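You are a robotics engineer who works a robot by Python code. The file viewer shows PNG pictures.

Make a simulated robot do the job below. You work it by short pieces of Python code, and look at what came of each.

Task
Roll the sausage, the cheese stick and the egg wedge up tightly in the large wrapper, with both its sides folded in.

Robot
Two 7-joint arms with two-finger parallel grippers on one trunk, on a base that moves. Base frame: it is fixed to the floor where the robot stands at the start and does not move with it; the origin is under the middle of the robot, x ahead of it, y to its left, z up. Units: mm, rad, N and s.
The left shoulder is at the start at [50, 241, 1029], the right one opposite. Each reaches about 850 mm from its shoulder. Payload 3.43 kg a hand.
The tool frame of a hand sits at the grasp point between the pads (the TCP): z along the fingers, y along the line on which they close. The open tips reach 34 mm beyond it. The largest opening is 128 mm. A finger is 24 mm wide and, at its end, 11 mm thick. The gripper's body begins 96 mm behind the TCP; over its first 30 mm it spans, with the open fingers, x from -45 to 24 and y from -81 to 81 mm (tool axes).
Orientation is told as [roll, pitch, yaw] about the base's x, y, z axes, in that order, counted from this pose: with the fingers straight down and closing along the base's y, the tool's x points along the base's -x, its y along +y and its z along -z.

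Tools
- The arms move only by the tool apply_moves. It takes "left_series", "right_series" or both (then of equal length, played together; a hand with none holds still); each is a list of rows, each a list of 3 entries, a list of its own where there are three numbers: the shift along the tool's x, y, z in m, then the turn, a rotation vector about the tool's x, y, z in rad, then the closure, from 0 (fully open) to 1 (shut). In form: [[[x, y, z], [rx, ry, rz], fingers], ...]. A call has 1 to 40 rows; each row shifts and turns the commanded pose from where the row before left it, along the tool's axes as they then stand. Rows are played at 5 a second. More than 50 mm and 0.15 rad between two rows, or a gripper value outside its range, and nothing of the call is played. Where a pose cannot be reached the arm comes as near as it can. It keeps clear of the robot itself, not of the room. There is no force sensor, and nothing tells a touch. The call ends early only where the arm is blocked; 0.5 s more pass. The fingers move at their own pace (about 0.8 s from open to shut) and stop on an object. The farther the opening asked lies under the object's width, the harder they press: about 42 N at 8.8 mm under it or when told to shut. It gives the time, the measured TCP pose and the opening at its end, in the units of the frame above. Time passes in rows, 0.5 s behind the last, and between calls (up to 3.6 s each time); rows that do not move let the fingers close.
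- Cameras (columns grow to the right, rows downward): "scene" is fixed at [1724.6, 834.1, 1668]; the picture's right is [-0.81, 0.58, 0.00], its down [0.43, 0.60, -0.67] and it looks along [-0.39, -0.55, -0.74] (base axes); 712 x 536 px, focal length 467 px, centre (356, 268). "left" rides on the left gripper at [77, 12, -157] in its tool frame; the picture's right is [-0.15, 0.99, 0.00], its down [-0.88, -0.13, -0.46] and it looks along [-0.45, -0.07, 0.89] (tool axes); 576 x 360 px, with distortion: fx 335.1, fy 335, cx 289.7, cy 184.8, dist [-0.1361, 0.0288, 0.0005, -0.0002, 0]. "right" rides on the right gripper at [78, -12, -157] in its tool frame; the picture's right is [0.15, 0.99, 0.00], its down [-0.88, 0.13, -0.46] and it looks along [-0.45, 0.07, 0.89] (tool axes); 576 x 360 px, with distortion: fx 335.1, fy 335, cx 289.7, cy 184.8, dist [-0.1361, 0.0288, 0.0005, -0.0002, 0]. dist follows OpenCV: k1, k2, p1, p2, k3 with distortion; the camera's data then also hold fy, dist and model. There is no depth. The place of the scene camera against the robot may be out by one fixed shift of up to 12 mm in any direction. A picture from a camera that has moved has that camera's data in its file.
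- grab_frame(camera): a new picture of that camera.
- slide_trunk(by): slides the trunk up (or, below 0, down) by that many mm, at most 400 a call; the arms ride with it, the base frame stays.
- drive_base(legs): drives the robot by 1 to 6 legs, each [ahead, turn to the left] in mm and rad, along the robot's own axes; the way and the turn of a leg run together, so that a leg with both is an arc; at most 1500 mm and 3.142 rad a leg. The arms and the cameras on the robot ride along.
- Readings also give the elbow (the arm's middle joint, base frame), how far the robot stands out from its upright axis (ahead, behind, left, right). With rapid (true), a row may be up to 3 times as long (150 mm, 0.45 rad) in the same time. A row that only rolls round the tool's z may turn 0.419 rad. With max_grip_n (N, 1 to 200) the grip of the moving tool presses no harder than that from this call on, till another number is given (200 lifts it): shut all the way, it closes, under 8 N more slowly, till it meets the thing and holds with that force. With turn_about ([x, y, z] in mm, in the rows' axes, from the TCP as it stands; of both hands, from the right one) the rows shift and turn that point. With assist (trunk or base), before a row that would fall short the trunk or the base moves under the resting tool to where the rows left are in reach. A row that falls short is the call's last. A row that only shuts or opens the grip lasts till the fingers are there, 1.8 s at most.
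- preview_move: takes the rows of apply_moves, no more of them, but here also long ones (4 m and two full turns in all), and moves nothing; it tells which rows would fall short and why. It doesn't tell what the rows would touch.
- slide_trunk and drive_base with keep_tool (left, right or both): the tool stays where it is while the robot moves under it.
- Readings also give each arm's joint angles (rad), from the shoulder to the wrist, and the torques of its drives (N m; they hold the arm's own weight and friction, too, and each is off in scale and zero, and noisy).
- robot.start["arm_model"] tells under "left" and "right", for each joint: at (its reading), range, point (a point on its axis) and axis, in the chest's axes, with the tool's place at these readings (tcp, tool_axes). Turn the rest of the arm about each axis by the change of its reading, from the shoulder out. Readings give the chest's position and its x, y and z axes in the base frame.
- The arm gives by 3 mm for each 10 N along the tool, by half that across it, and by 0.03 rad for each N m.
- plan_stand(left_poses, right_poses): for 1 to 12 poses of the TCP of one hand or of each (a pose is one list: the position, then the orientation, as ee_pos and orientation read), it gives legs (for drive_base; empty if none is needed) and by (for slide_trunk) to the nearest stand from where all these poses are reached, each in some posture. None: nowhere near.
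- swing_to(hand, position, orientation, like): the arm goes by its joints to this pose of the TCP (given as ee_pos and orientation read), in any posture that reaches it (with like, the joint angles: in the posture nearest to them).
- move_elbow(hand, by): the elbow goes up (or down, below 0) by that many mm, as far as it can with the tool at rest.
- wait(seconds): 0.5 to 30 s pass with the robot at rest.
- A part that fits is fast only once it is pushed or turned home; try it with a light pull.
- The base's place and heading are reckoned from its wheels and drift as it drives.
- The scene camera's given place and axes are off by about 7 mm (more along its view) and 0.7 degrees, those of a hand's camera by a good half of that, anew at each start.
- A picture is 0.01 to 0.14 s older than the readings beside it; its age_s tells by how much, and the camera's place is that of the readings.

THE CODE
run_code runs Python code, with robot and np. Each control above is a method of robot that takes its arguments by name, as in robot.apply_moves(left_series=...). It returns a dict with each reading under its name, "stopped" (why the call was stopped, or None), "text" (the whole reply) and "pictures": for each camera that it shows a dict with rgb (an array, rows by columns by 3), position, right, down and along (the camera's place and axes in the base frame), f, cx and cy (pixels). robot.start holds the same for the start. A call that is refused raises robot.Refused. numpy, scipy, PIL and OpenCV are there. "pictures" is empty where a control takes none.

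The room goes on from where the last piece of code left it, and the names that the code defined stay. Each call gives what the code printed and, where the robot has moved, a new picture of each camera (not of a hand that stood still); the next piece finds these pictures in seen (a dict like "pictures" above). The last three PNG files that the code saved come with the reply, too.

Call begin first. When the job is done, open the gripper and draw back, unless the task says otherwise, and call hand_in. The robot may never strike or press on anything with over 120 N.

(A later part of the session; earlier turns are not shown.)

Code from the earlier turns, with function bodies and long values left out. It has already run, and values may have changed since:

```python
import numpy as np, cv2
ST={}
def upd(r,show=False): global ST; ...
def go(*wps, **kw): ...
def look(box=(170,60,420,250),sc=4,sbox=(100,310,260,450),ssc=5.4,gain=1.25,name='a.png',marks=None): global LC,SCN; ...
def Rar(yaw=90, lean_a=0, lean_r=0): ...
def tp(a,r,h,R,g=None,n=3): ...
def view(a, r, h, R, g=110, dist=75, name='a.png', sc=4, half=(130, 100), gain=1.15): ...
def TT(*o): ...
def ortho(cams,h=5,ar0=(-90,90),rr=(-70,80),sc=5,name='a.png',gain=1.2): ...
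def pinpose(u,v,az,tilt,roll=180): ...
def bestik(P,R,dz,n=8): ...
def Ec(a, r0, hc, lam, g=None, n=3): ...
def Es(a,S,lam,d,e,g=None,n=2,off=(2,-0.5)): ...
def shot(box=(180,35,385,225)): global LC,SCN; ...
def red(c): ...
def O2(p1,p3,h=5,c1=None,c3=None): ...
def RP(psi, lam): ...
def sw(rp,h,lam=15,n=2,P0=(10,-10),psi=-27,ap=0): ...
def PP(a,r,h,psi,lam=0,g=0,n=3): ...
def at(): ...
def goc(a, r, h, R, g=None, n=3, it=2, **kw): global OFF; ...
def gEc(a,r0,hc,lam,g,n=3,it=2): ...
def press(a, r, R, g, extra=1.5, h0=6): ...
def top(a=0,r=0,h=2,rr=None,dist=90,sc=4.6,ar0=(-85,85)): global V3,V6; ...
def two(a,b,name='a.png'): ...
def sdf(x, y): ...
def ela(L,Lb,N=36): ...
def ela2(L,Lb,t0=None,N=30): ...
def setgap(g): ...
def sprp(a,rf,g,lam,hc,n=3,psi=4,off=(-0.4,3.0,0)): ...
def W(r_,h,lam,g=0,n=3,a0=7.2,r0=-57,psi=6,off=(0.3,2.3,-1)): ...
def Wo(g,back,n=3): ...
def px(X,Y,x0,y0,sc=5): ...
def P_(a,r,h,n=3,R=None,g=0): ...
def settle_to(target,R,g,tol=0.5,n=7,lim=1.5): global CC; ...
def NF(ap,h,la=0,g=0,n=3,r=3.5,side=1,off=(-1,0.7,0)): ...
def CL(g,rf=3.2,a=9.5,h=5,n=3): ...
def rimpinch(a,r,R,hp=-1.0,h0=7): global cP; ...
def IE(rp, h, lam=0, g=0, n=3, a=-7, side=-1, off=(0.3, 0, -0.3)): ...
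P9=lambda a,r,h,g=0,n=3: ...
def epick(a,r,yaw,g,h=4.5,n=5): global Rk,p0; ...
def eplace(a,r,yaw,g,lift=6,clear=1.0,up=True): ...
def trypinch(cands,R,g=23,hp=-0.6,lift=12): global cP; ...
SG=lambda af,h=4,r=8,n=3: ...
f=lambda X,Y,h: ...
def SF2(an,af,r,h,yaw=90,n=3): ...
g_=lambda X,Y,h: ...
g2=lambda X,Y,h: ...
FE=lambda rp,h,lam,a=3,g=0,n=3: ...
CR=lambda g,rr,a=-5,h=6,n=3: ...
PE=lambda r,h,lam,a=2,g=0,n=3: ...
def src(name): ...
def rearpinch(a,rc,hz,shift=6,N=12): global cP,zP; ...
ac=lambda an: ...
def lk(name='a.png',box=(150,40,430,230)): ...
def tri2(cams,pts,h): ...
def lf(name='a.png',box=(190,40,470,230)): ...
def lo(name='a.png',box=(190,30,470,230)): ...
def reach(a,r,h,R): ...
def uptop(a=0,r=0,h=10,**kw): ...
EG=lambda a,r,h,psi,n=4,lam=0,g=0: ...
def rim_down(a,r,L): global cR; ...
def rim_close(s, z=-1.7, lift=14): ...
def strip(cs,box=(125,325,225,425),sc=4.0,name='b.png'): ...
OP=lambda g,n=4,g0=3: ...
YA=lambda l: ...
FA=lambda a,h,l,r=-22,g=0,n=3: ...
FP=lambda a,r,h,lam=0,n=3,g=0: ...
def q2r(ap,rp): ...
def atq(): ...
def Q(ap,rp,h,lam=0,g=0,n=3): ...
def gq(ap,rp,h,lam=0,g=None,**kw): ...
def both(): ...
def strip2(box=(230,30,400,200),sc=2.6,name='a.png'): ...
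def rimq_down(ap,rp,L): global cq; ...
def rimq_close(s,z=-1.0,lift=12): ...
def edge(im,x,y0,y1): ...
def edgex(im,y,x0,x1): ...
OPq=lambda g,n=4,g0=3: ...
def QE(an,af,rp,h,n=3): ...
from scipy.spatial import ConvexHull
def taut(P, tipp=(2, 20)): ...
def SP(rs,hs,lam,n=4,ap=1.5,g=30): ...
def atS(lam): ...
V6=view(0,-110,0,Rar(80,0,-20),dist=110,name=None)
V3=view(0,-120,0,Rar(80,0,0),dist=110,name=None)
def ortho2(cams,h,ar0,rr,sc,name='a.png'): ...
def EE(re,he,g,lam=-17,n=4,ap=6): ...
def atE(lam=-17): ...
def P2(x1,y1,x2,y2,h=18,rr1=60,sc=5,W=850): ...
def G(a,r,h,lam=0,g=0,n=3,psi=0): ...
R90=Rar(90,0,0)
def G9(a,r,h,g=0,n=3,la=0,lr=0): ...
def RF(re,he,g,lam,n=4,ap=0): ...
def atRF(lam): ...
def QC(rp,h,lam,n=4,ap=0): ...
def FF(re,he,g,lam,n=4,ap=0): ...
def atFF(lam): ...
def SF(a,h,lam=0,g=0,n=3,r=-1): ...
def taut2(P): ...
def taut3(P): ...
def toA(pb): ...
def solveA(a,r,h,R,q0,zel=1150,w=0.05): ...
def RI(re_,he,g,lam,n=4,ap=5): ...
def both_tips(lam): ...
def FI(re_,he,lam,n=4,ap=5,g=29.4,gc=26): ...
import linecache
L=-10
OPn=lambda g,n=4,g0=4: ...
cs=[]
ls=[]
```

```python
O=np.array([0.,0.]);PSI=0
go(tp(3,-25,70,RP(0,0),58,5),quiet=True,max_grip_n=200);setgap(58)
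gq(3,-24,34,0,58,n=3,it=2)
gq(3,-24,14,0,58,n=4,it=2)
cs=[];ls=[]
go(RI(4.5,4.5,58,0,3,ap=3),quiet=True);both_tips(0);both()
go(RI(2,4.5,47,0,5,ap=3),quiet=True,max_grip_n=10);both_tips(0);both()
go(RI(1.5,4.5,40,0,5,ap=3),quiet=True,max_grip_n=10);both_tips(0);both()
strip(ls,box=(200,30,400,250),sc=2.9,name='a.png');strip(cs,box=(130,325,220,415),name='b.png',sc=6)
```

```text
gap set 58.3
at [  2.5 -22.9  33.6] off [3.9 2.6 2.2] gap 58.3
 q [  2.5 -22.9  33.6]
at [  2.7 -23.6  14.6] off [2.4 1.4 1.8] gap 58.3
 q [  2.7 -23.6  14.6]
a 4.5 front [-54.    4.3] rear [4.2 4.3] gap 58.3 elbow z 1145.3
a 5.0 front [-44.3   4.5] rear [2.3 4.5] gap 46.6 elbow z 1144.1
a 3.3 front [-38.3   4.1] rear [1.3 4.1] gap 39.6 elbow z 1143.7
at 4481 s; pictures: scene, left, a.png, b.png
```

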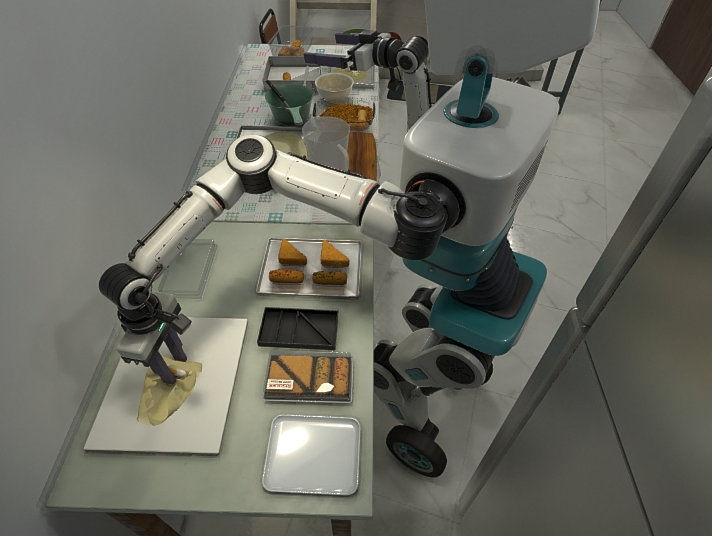

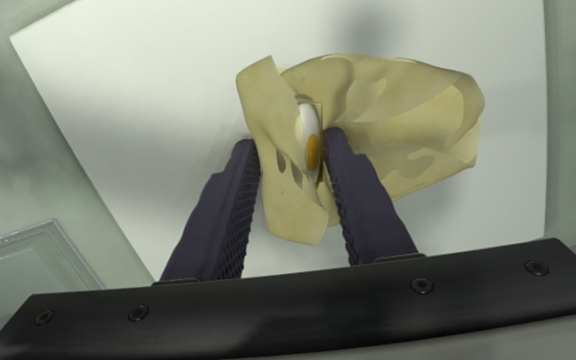

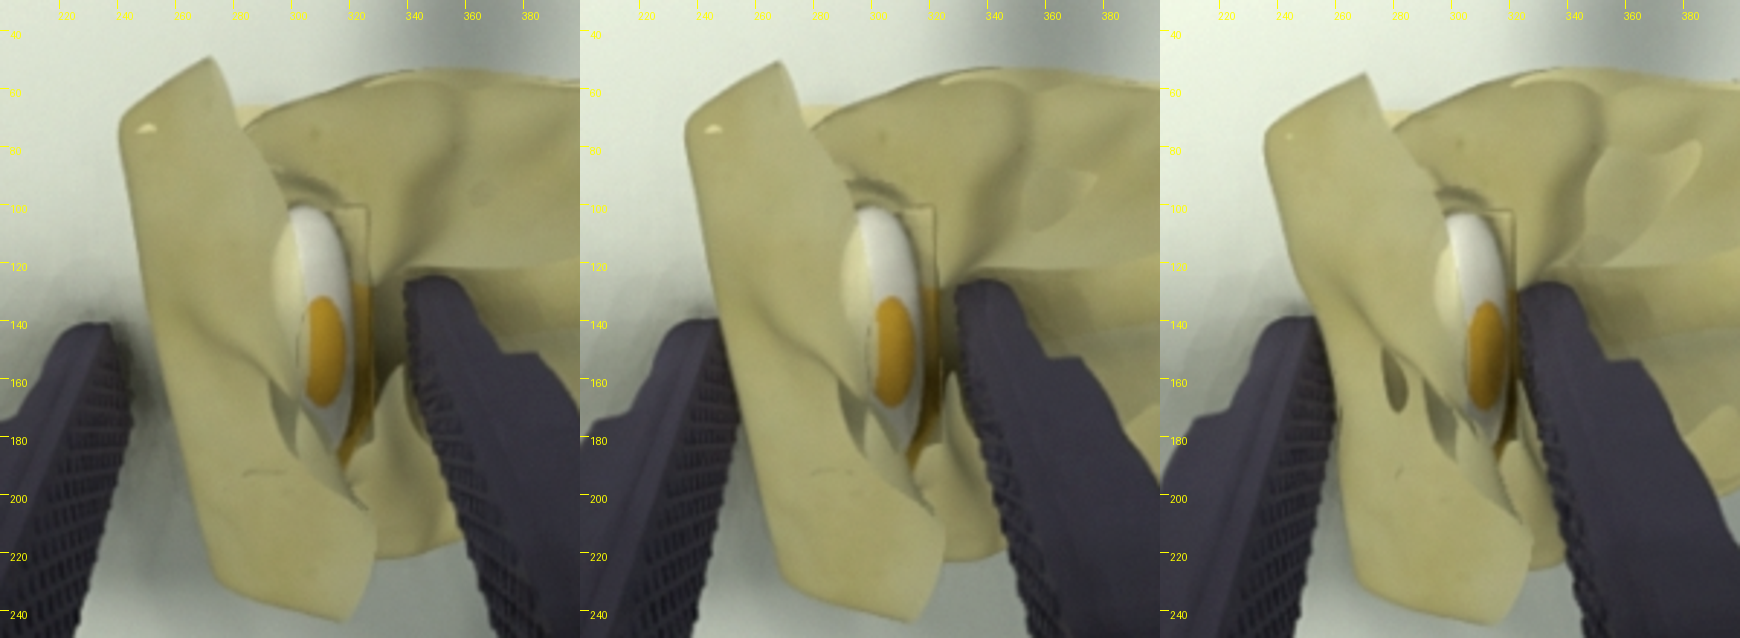

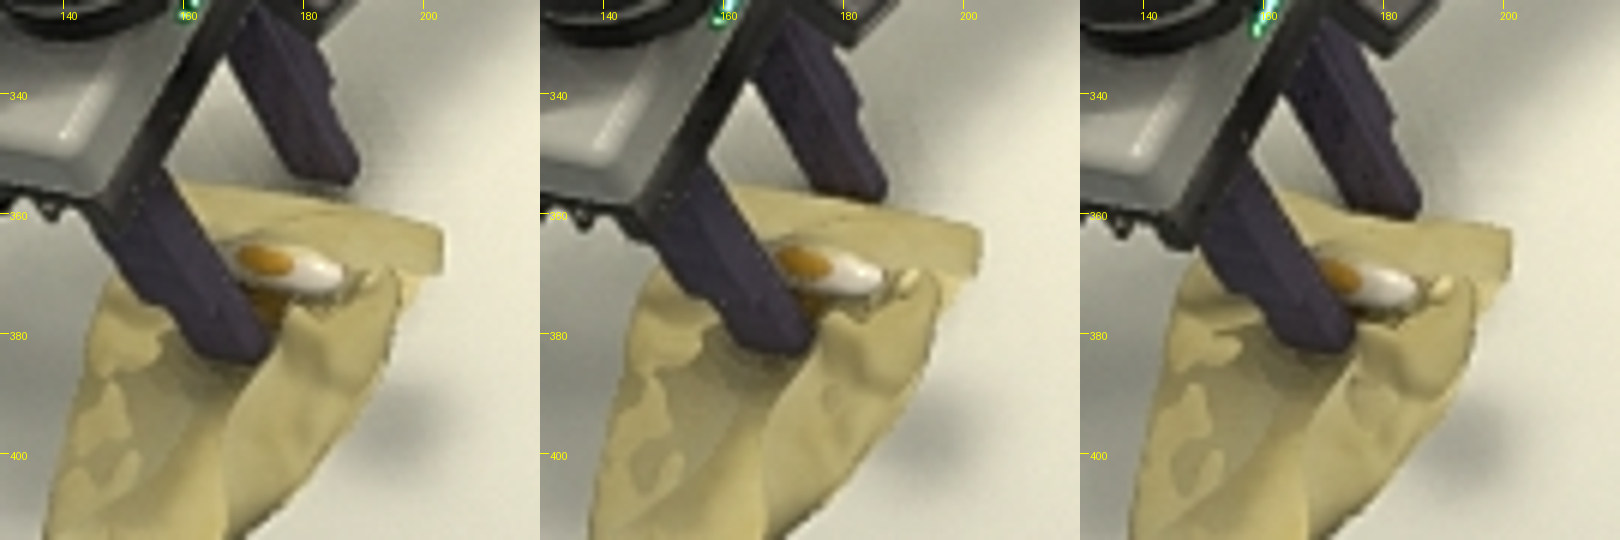

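```python
cs=[];ls=[]
go(RI(1.5,4.5,34,0,5,ap=3),RI(1.5,4.5,34,0,2,ap=3),quiet=True,max_grip_n=8);both_tips(0);both()
go(RI(1.5,5,34,-10,5,ap=3),quiet=True,max_grip_n=8);both_tips(-10);both()
strip(ls,box=(210,40,380,250),sc=4,name='a.png');strip(cs,box=(130,325,220,415),name='b.png',sc=7)
```

```text
a 3.6 front [-33.8   4.2] rear [0.1 4.2] gap 33.9 elbow z 1149.0
a 4.4 front [-31.1  10.9] rear [2.3 5.1] gap 33.9 elbow z 1155.1
at 4489 s; pictures: scene, left, a.png, b.png
```

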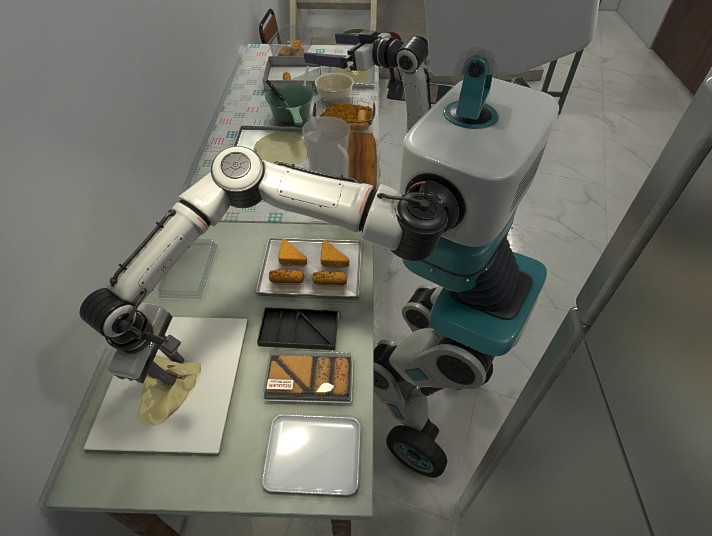

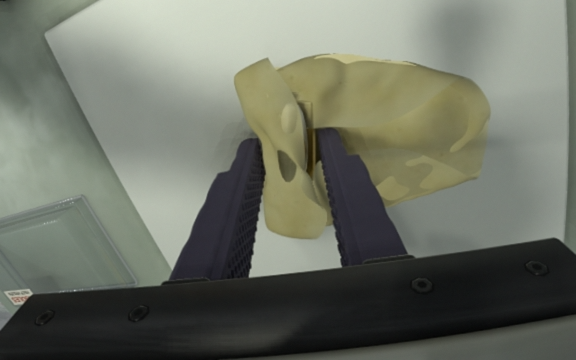

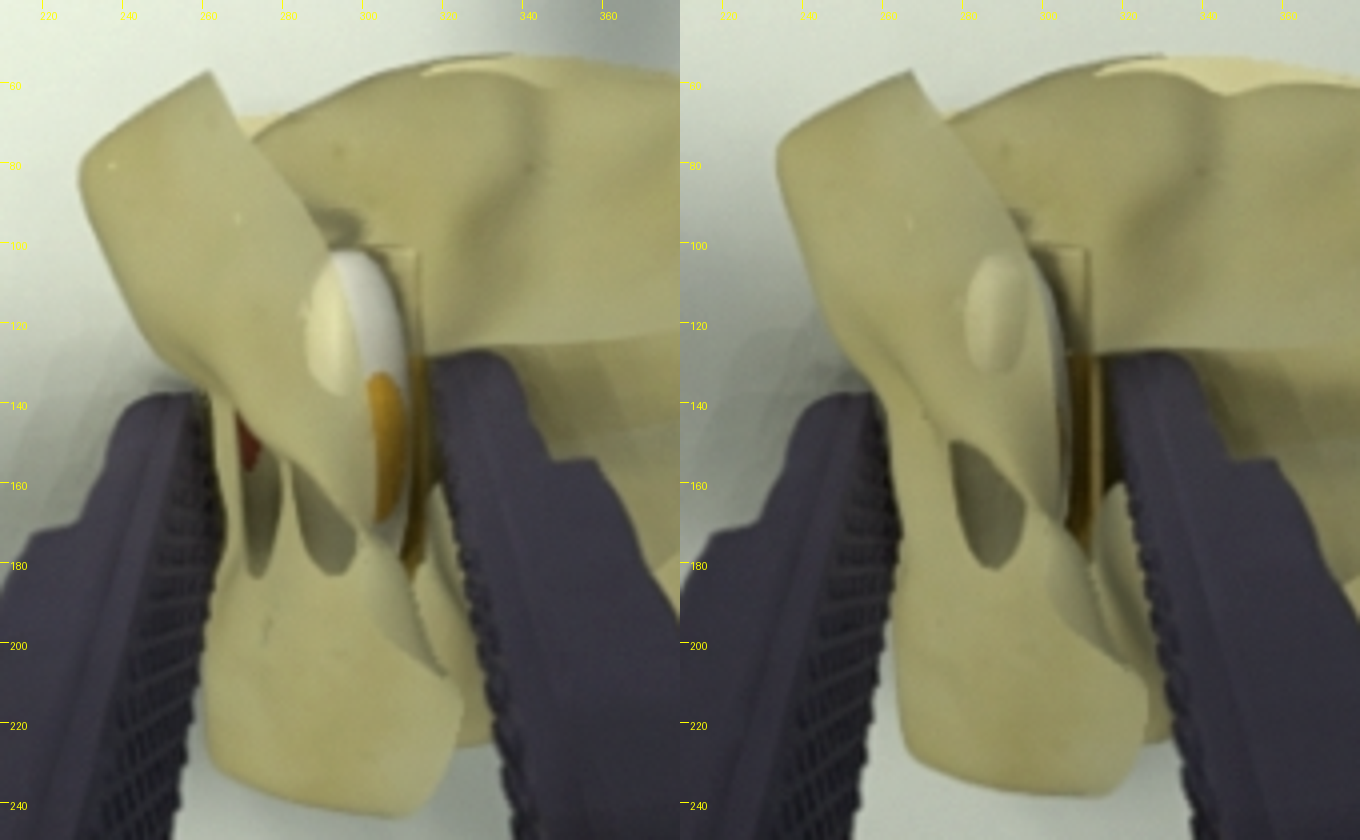

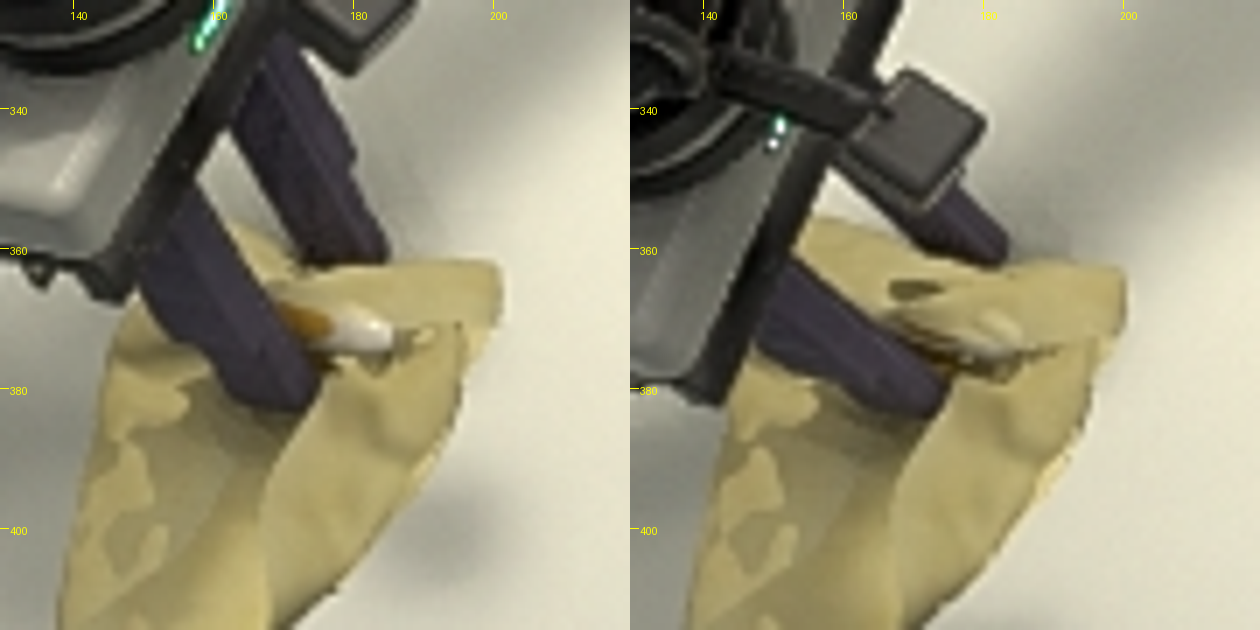

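```python
cs=[];ls=[]
go(RI(1.5,6.5,31,-20,5,ap=3),quiet=True,max_grip_n=8);both_tips(-20);both()
go(RI(1.5,8.5,31,-30,5,ap=3),quiet=True,max_grip_n=8);both_tips(-30);both()
strip(ls,box=(210,30,380,250),sc=4,name='a.png');strip(cs,box=(130,325,220,415),name='b.png',sc=7)
```

```text
a 3.7 front [-27.9  16.6] rear [1.3 6. ] gap 31.0 elbow z 1153.4
a 4.4 front [-26.6  23. ] rear [0.2 7.6] gap 31.0 elbow z 1137.4
at 4496 s; pictures: scene, left, a.png, b.png
```

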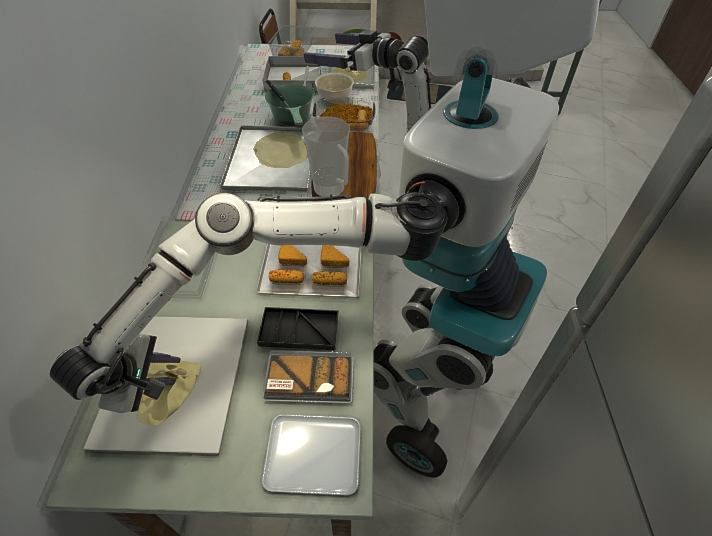

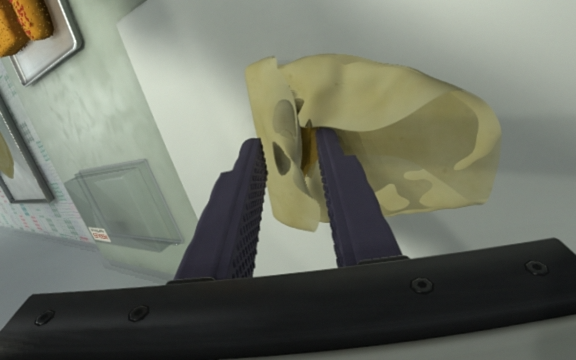

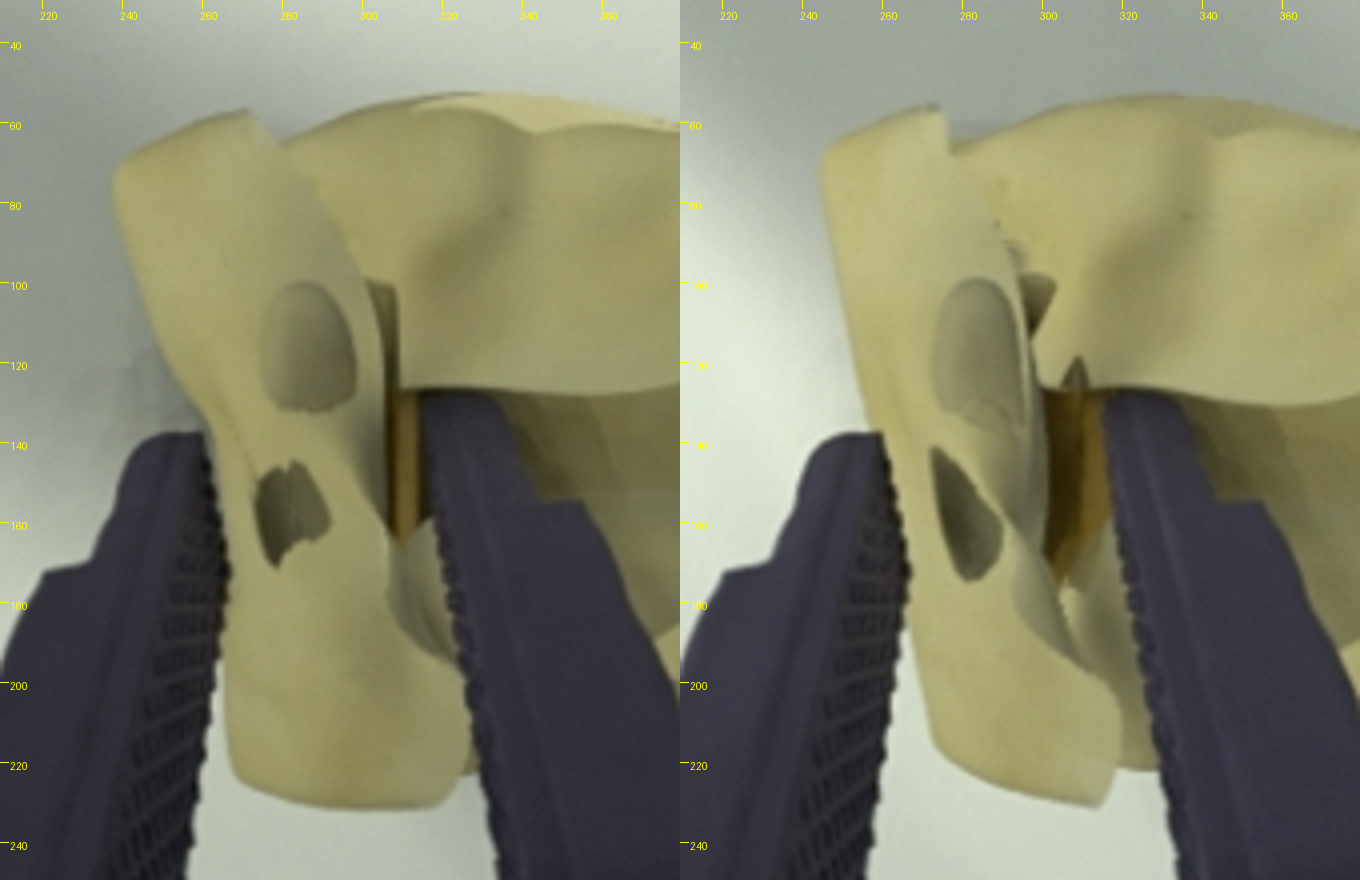

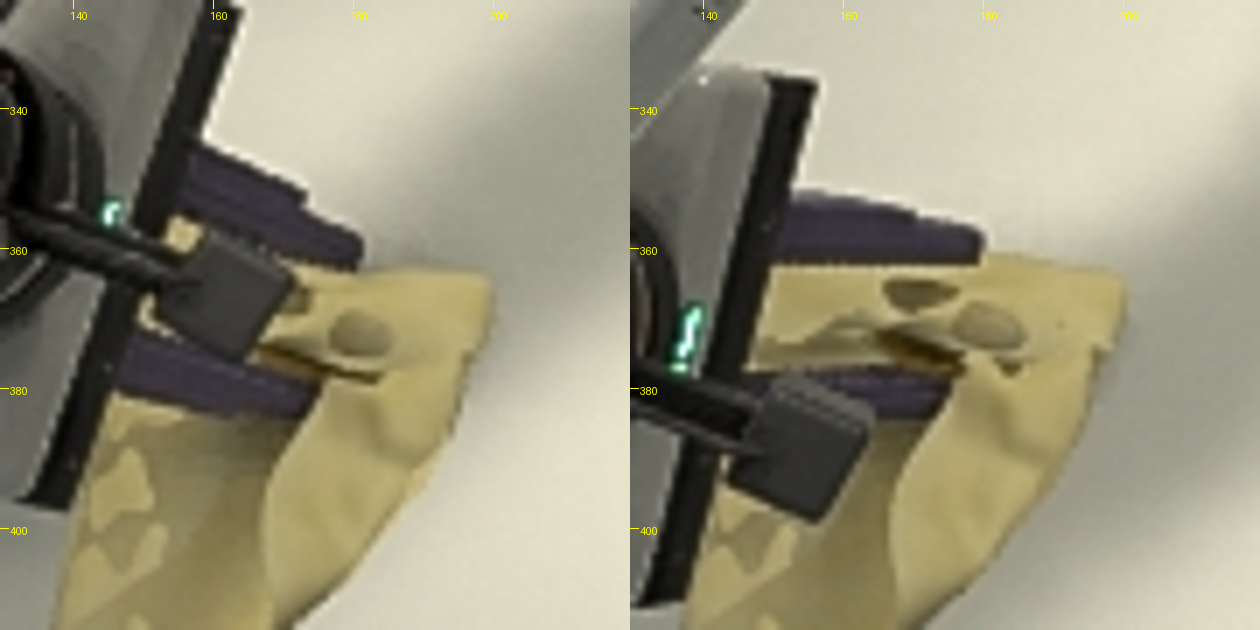

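```python
go(RI(5,10,42,-30,4,ap=3),RI(12,22,50,-28,3,ap=3),RI(16,50,50,-20,4,ap=3),quiet=True,max_grip_n=200)
go(tp(3,-5,85,RP(0,0),60,4),quiet=True,astep=0.14)
uptop(4,20,h=12,rr=(-60,105),ar0=(-75,75),sc=5)
```

```text
at 4506 s; pictures: scene, left, a.png
```

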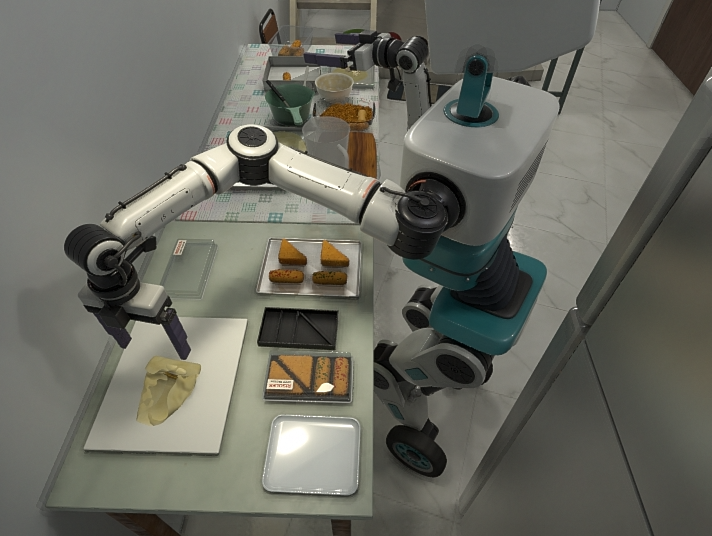

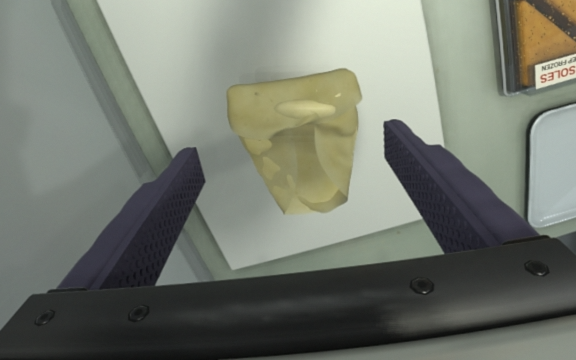

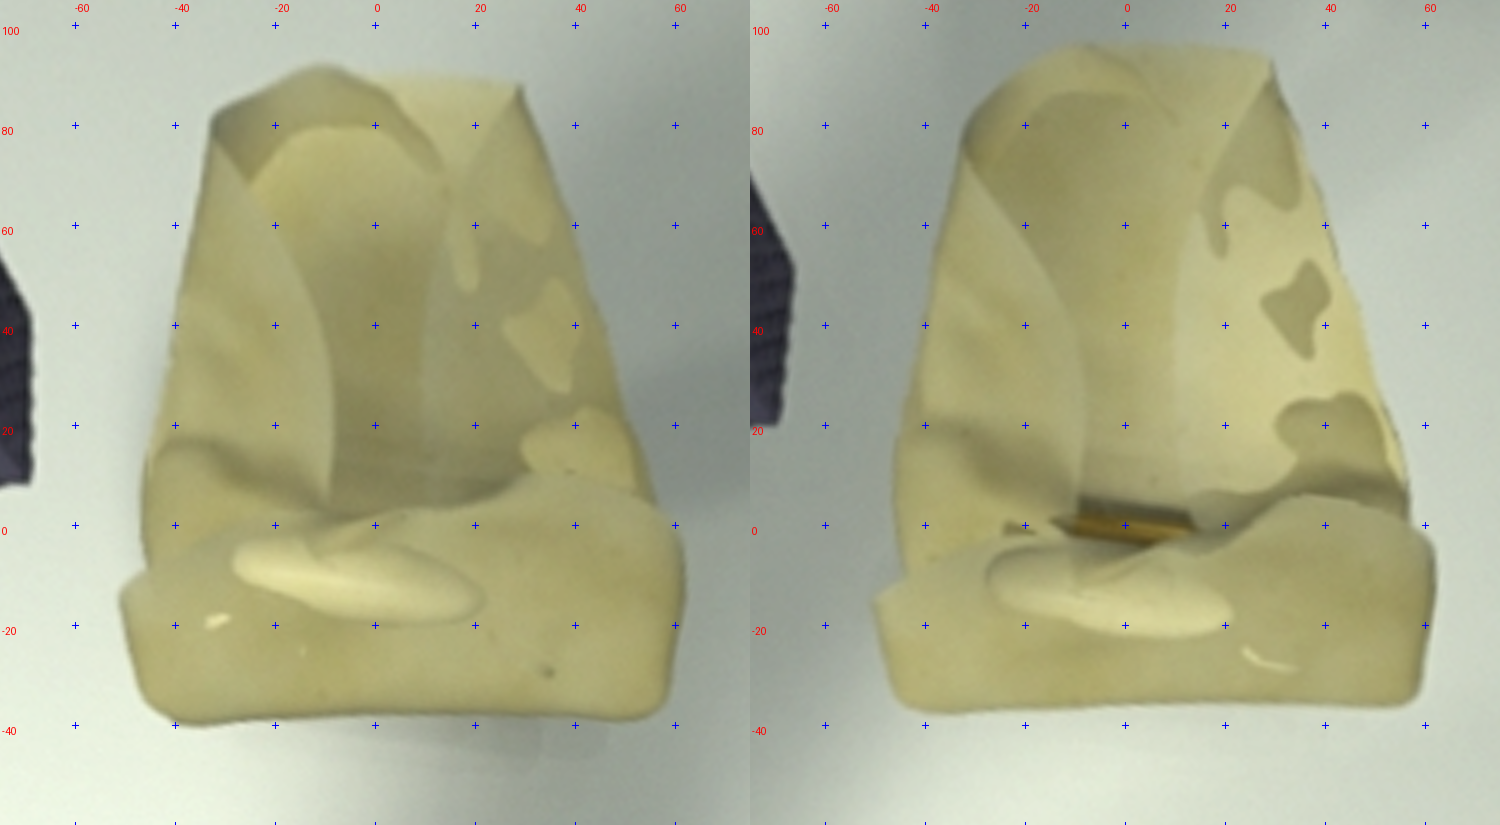

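```python
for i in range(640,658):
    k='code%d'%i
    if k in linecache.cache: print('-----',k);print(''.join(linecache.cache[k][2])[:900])
ortho([V3,V6],h=2,rr=(55,112),ar0=(-50,50),sc=8,name='a.png')
print(tri2([V3,V6],[(-10,92),(-6,96)],12),tri2([V3,V6],[(29,88),(29,93)],12),tri2([V3,V6],[(-33,81),(-32,78)],12))
```

```text
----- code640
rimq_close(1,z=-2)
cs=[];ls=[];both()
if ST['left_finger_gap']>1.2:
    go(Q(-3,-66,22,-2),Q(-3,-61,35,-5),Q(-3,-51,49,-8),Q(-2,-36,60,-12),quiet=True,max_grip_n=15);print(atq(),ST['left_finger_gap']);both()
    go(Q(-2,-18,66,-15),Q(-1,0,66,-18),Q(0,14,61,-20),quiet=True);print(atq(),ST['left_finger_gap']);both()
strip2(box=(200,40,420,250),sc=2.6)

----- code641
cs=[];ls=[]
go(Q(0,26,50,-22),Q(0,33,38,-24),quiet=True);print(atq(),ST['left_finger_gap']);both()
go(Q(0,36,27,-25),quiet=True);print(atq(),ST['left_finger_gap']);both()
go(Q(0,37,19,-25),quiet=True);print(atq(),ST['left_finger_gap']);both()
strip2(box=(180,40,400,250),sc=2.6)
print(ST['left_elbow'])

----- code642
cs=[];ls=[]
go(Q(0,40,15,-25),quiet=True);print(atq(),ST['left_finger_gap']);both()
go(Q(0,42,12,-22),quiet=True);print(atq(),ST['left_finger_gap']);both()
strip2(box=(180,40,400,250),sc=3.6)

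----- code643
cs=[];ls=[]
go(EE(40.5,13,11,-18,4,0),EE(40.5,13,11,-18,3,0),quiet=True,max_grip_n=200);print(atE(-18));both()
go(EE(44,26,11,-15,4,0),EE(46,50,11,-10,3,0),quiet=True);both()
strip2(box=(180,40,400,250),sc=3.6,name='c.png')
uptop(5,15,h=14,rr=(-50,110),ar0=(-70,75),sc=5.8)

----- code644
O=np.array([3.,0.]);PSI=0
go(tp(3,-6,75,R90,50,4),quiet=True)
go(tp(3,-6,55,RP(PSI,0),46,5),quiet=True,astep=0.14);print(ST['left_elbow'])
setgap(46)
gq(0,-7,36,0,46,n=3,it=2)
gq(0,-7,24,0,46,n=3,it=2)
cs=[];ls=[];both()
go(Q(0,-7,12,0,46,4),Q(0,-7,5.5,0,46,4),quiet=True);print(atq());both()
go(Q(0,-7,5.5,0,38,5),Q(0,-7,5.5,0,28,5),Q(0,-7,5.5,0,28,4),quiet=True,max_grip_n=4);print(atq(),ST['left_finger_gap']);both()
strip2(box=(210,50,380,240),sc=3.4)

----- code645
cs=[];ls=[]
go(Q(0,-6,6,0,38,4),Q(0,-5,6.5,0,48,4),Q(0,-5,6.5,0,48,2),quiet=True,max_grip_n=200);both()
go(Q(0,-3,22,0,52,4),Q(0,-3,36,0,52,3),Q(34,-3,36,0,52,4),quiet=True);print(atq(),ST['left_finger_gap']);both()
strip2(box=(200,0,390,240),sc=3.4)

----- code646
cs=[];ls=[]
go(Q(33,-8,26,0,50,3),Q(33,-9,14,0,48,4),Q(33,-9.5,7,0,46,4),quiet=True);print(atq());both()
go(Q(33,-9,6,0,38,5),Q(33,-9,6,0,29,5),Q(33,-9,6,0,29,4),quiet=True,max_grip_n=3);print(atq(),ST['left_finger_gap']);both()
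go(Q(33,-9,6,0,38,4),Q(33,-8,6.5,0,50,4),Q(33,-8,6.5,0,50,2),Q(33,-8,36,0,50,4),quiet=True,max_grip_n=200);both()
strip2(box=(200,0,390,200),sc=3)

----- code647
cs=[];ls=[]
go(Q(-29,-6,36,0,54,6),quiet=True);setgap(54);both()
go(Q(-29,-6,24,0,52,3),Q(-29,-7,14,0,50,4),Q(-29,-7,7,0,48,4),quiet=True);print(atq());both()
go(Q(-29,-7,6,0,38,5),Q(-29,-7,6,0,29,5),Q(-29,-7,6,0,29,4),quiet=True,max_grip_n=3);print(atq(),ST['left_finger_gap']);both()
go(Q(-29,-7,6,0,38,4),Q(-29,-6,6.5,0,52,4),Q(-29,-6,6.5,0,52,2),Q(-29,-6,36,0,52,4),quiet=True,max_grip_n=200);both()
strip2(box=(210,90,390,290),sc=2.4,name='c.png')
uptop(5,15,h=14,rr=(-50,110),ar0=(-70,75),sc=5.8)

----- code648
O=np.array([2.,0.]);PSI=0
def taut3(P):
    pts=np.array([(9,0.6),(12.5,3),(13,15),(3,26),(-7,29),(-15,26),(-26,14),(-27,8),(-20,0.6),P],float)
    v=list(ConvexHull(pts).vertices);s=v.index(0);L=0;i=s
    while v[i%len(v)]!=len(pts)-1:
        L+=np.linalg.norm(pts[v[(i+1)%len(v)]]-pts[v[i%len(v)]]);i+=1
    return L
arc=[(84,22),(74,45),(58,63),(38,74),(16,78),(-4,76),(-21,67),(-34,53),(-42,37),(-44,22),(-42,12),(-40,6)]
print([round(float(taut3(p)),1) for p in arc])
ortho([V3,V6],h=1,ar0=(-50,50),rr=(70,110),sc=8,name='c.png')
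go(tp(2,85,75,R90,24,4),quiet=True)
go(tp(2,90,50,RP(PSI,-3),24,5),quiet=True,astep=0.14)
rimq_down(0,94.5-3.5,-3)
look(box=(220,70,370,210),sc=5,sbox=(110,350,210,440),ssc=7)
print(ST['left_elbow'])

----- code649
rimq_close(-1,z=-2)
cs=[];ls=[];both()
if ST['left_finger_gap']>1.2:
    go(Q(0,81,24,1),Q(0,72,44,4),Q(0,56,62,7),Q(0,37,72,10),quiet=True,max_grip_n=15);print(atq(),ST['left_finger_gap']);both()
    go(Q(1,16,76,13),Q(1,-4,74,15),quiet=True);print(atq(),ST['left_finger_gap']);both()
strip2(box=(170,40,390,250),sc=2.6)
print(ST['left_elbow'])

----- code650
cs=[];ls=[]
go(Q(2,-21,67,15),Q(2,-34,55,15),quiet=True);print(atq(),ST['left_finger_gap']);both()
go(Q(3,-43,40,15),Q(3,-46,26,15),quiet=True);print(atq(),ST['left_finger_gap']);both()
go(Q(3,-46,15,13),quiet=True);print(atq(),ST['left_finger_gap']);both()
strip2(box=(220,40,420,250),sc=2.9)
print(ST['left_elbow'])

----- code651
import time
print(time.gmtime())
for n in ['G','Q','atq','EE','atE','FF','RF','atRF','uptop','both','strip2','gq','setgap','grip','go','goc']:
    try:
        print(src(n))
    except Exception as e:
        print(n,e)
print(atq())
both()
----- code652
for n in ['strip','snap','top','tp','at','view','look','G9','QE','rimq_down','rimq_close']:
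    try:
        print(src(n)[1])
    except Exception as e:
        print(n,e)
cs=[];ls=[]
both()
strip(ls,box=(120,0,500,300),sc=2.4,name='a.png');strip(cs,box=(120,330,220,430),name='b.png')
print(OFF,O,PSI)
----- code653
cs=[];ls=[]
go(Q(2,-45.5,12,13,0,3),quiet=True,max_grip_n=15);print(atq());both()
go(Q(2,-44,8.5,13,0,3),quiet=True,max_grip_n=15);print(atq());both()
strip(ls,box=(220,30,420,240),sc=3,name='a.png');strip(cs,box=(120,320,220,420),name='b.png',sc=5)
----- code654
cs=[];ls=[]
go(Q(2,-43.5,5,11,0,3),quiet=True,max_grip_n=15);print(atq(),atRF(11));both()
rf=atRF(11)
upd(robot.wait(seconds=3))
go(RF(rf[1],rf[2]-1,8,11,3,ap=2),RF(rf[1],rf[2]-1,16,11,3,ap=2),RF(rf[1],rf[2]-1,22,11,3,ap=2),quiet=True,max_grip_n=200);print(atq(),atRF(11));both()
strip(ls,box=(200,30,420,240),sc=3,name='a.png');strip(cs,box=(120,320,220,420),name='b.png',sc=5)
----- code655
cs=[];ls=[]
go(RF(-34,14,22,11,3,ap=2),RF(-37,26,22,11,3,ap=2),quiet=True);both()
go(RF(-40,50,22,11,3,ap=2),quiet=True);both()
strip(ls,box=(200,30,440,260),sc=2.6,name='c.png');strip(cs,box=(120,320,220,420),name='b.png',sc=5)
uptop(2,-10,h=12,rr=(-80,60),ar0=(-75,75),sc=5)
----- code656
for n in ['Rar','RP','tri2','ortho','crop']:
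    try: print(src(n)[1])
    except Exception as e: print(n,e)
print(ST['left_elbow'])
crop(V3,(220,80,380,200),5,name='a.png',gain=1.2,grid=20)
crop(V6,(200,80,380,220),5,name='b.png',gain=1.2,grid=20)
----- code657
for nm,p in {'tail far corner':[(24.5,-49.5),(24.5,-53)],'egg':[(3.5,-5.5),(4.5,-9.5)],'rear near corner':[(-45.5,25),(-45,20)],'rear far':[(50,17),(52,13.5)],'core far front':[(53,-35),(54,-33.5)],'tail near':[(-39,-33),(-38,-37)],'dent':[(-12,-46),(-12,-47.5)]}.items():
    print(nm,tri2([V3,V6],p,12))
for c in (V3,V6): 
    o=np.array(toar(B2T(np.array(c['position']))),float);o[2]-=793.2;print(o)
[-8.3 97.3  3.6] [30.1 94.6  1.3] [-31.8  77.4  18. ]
at 4506 s; pictures: a.png
```

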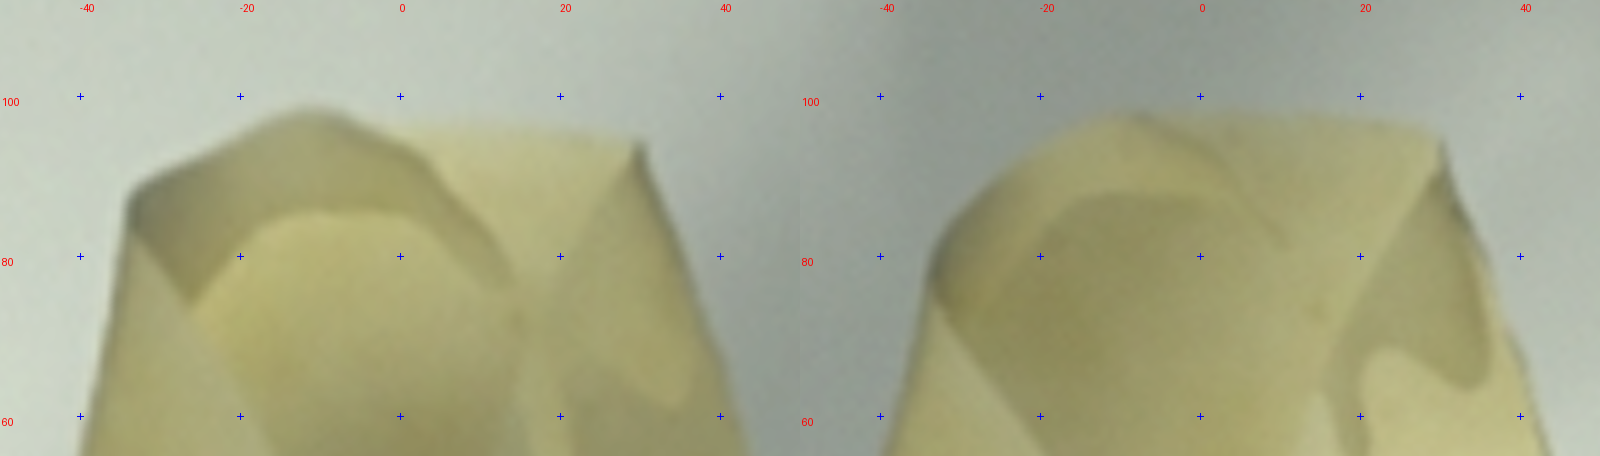

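```python
O=np.array([4.,0.]);PSI=0
HP=[(0.5,0.6),(4,3),(4,14),(-4,25),(-13,27),(-22,25),(-35,15),(-37,8),(-30,0.6)]
def taut4(P):
    pts=np.array(HP+[P],float)
    v=list(ConvexHull(pts).vertices);s=v.index(0);L=0;i=s
    while v[i%len(v)]!=len(pts)-1:
        L+=np.linalg.norm(pts[v[(i+1)%len(v)]]-pts[v[i%len(v)]]);i+=1
    return L
print([round(float(taut3(p)),1) for p in [(81,24),(72,44),(56,62),(37,72),(16,76),(-4,74),(-21,67),(-34,55),(-43,40),(-46,26),(-46,15)]])
arc=[(82,24),(72,47),(55,67),(33,80),(9,85),(-14,83),(-33,74),(-48,60),(-57,43),(-61,28),(-60,15)]
print([round(float(taut4(p)),1) for p in arc])
go(tp(4,85,75,R90,24,4),quiet=True)
go(tp(4,90,50,RP(PSI,-3),24,5),quiet=True,astep=0.14)
rimq_down(0,97.5-3.5,-3)
look(box=(220,70,370,210),sc=5,sbox=(110,350,210,440),ssc=7)
print(ST['left_elbow'])
```

```text
[75.7, 76.5, 77.5, 77.5, 77.3, 77.7, 78.4, 78.1, 79.2, 80.7, 83.0]
[84.8, 85.2, 86.1, 86.5, 86.4, 86.6, 85.7, 85.1, 84.8, 86.1, 86.6]
gap set 23.5
at [ 4.5 93.8 17.4] off [2.9 1.2 1.2] gap 23.5
 q [ 0.5 93.8 17.4]
at [ 4.1 93.   7.2] off [4.6 1.6 1.9] gap 23.5
 q [ 0.1 93.   7.2]
[1550.9, 232.7, 1129.8]
at 4515 s; pictures: scene, left, a.png
```

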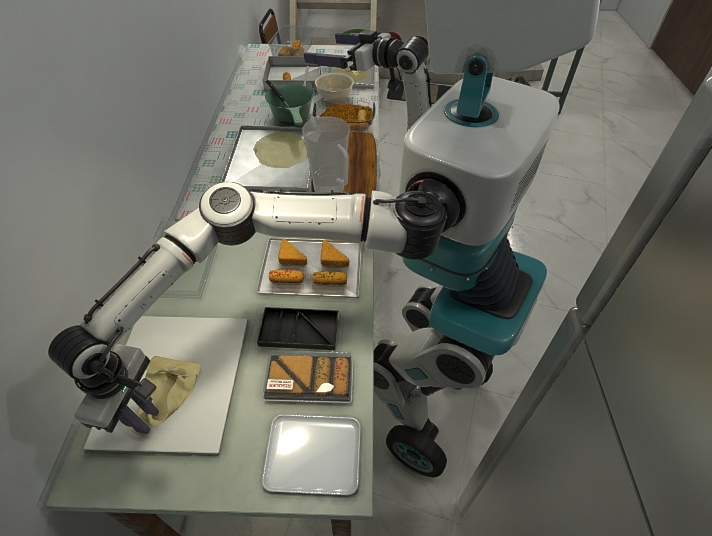

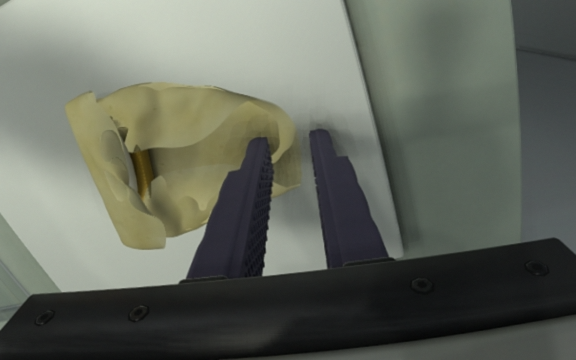

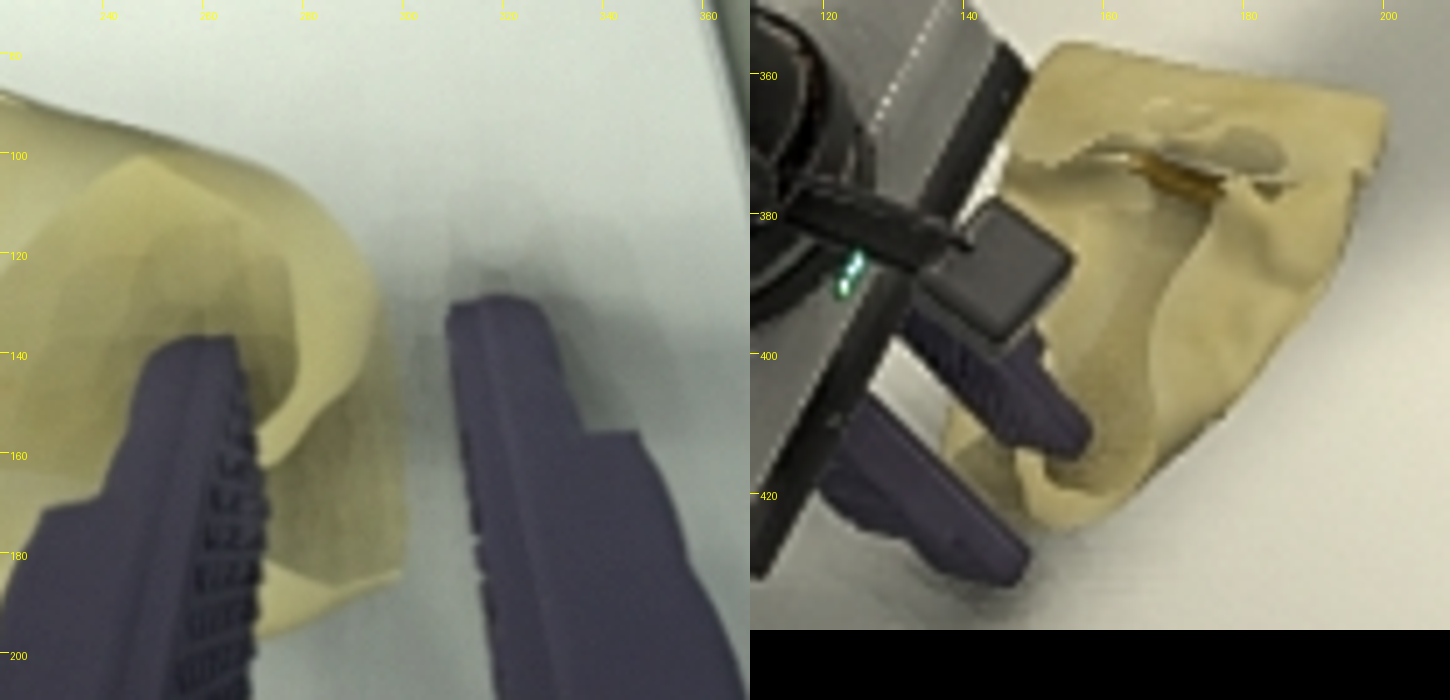

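```python
rimq_close(-1,z=-2)
cs=[];ls=[];both()
if ST['left_finger_gap']>1.2:
    go(Q(0,82,24,1),Q(0,72,47,4),Q(0,55,67,7),Q(0,33,80,10),quiet=True,max_grip_n=15);print(atq(),ST['left_finger_gap']);both()
    go(Q(0,9,85,13),Q(0,-14,83,15),quiet=True);print(atq(),ST['left_finger_gap']);both()
strip2(box=(170,40,390,250),sc=2.6)
print(ST['left_elbow'])
```

```text
down [-1.9 93.6 -0.8]
shut [ 0.  85.4  0.5] 2.4
up [ 0.6 83.6 11.3] 2.4
[-1.1 32.9 80.9] 2.4
[ -0.3 -13.9  83.8] 2.4
[1397.2, 127.2, 1152.3]
at 4529 s; pictures: scene, left, a.png, b.png
```

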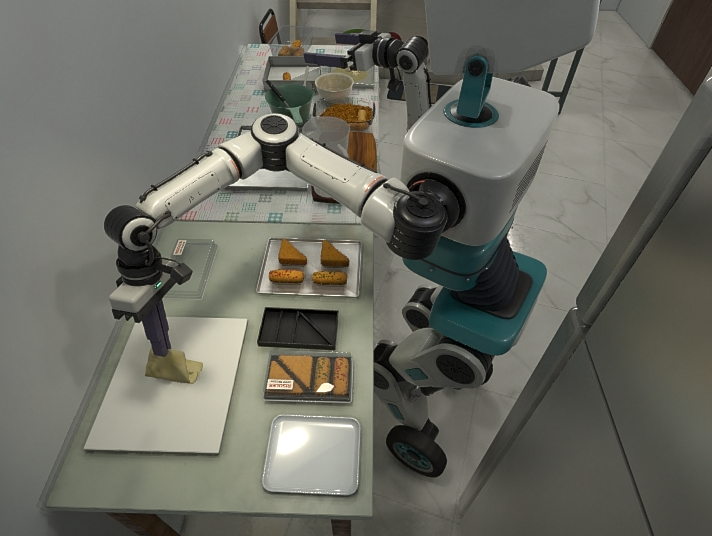

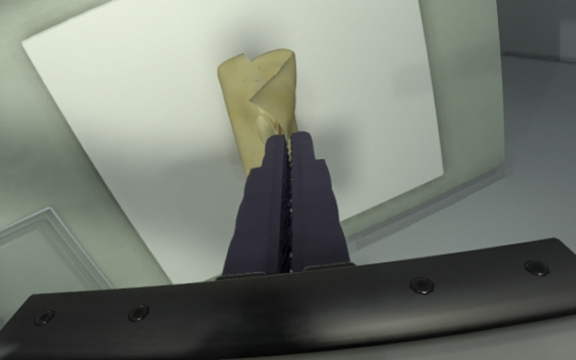

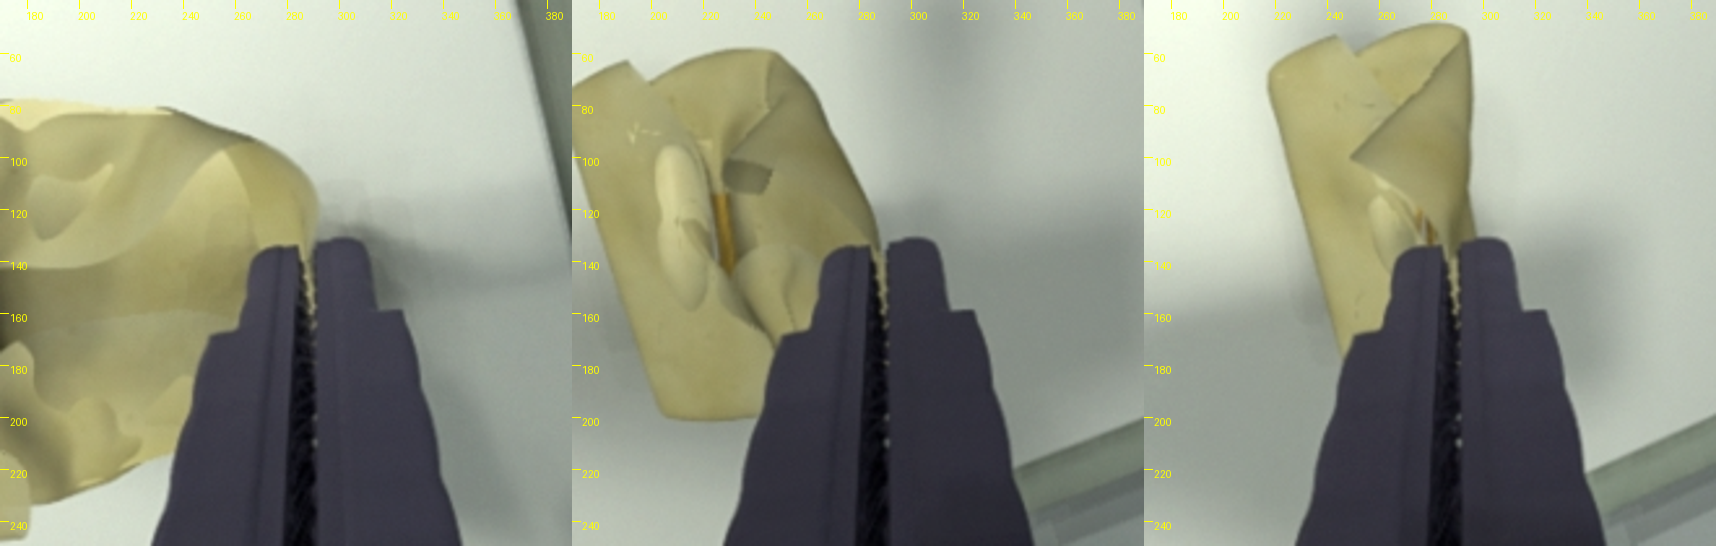

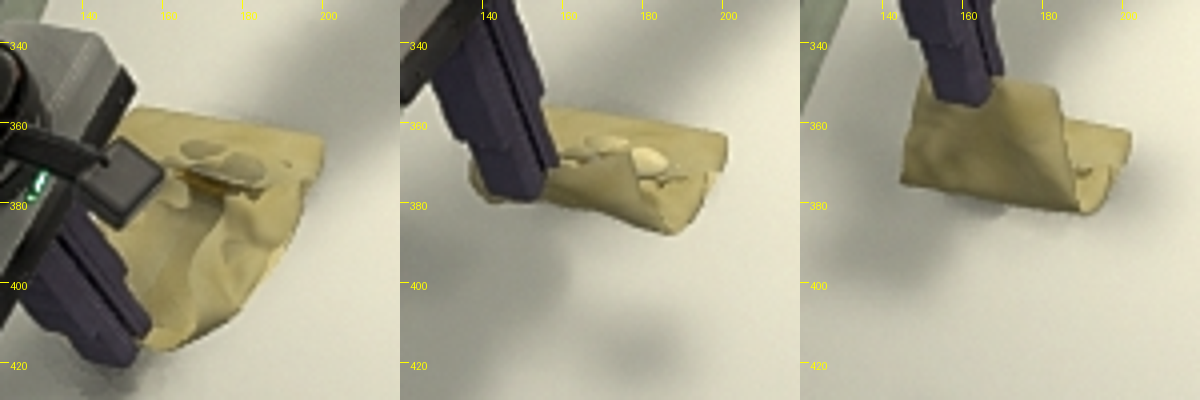

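```python
cs=[];ls=[]
go(Q(0,-33,74,15),Q(0,-48,60,15),quiet=True);print(atq(),ST['left_finger_gap']);both()
go(Q(0,-58,43,15),Q(0,-63,28,15),quiet=True);print(atq(),ST['left_finger_gap']);both()
go(Q(0,-63,15,13),quiet=True);print(atq(),ST['left_finger_gap']);both()
strip2(box=(220,30,430,250),sc=2.8)
print(ST['left_elbow'])
```

```text
[ -0.6 -47.8  60.4] 2.4
[ -0.2 -64.2  28.7] 2.4
[  0.3 -61.9  15.2] 2.4
[1362.8, 116.0, 1120.7]
at 4534 s; pictures: scene, left, a.png, b.png
```

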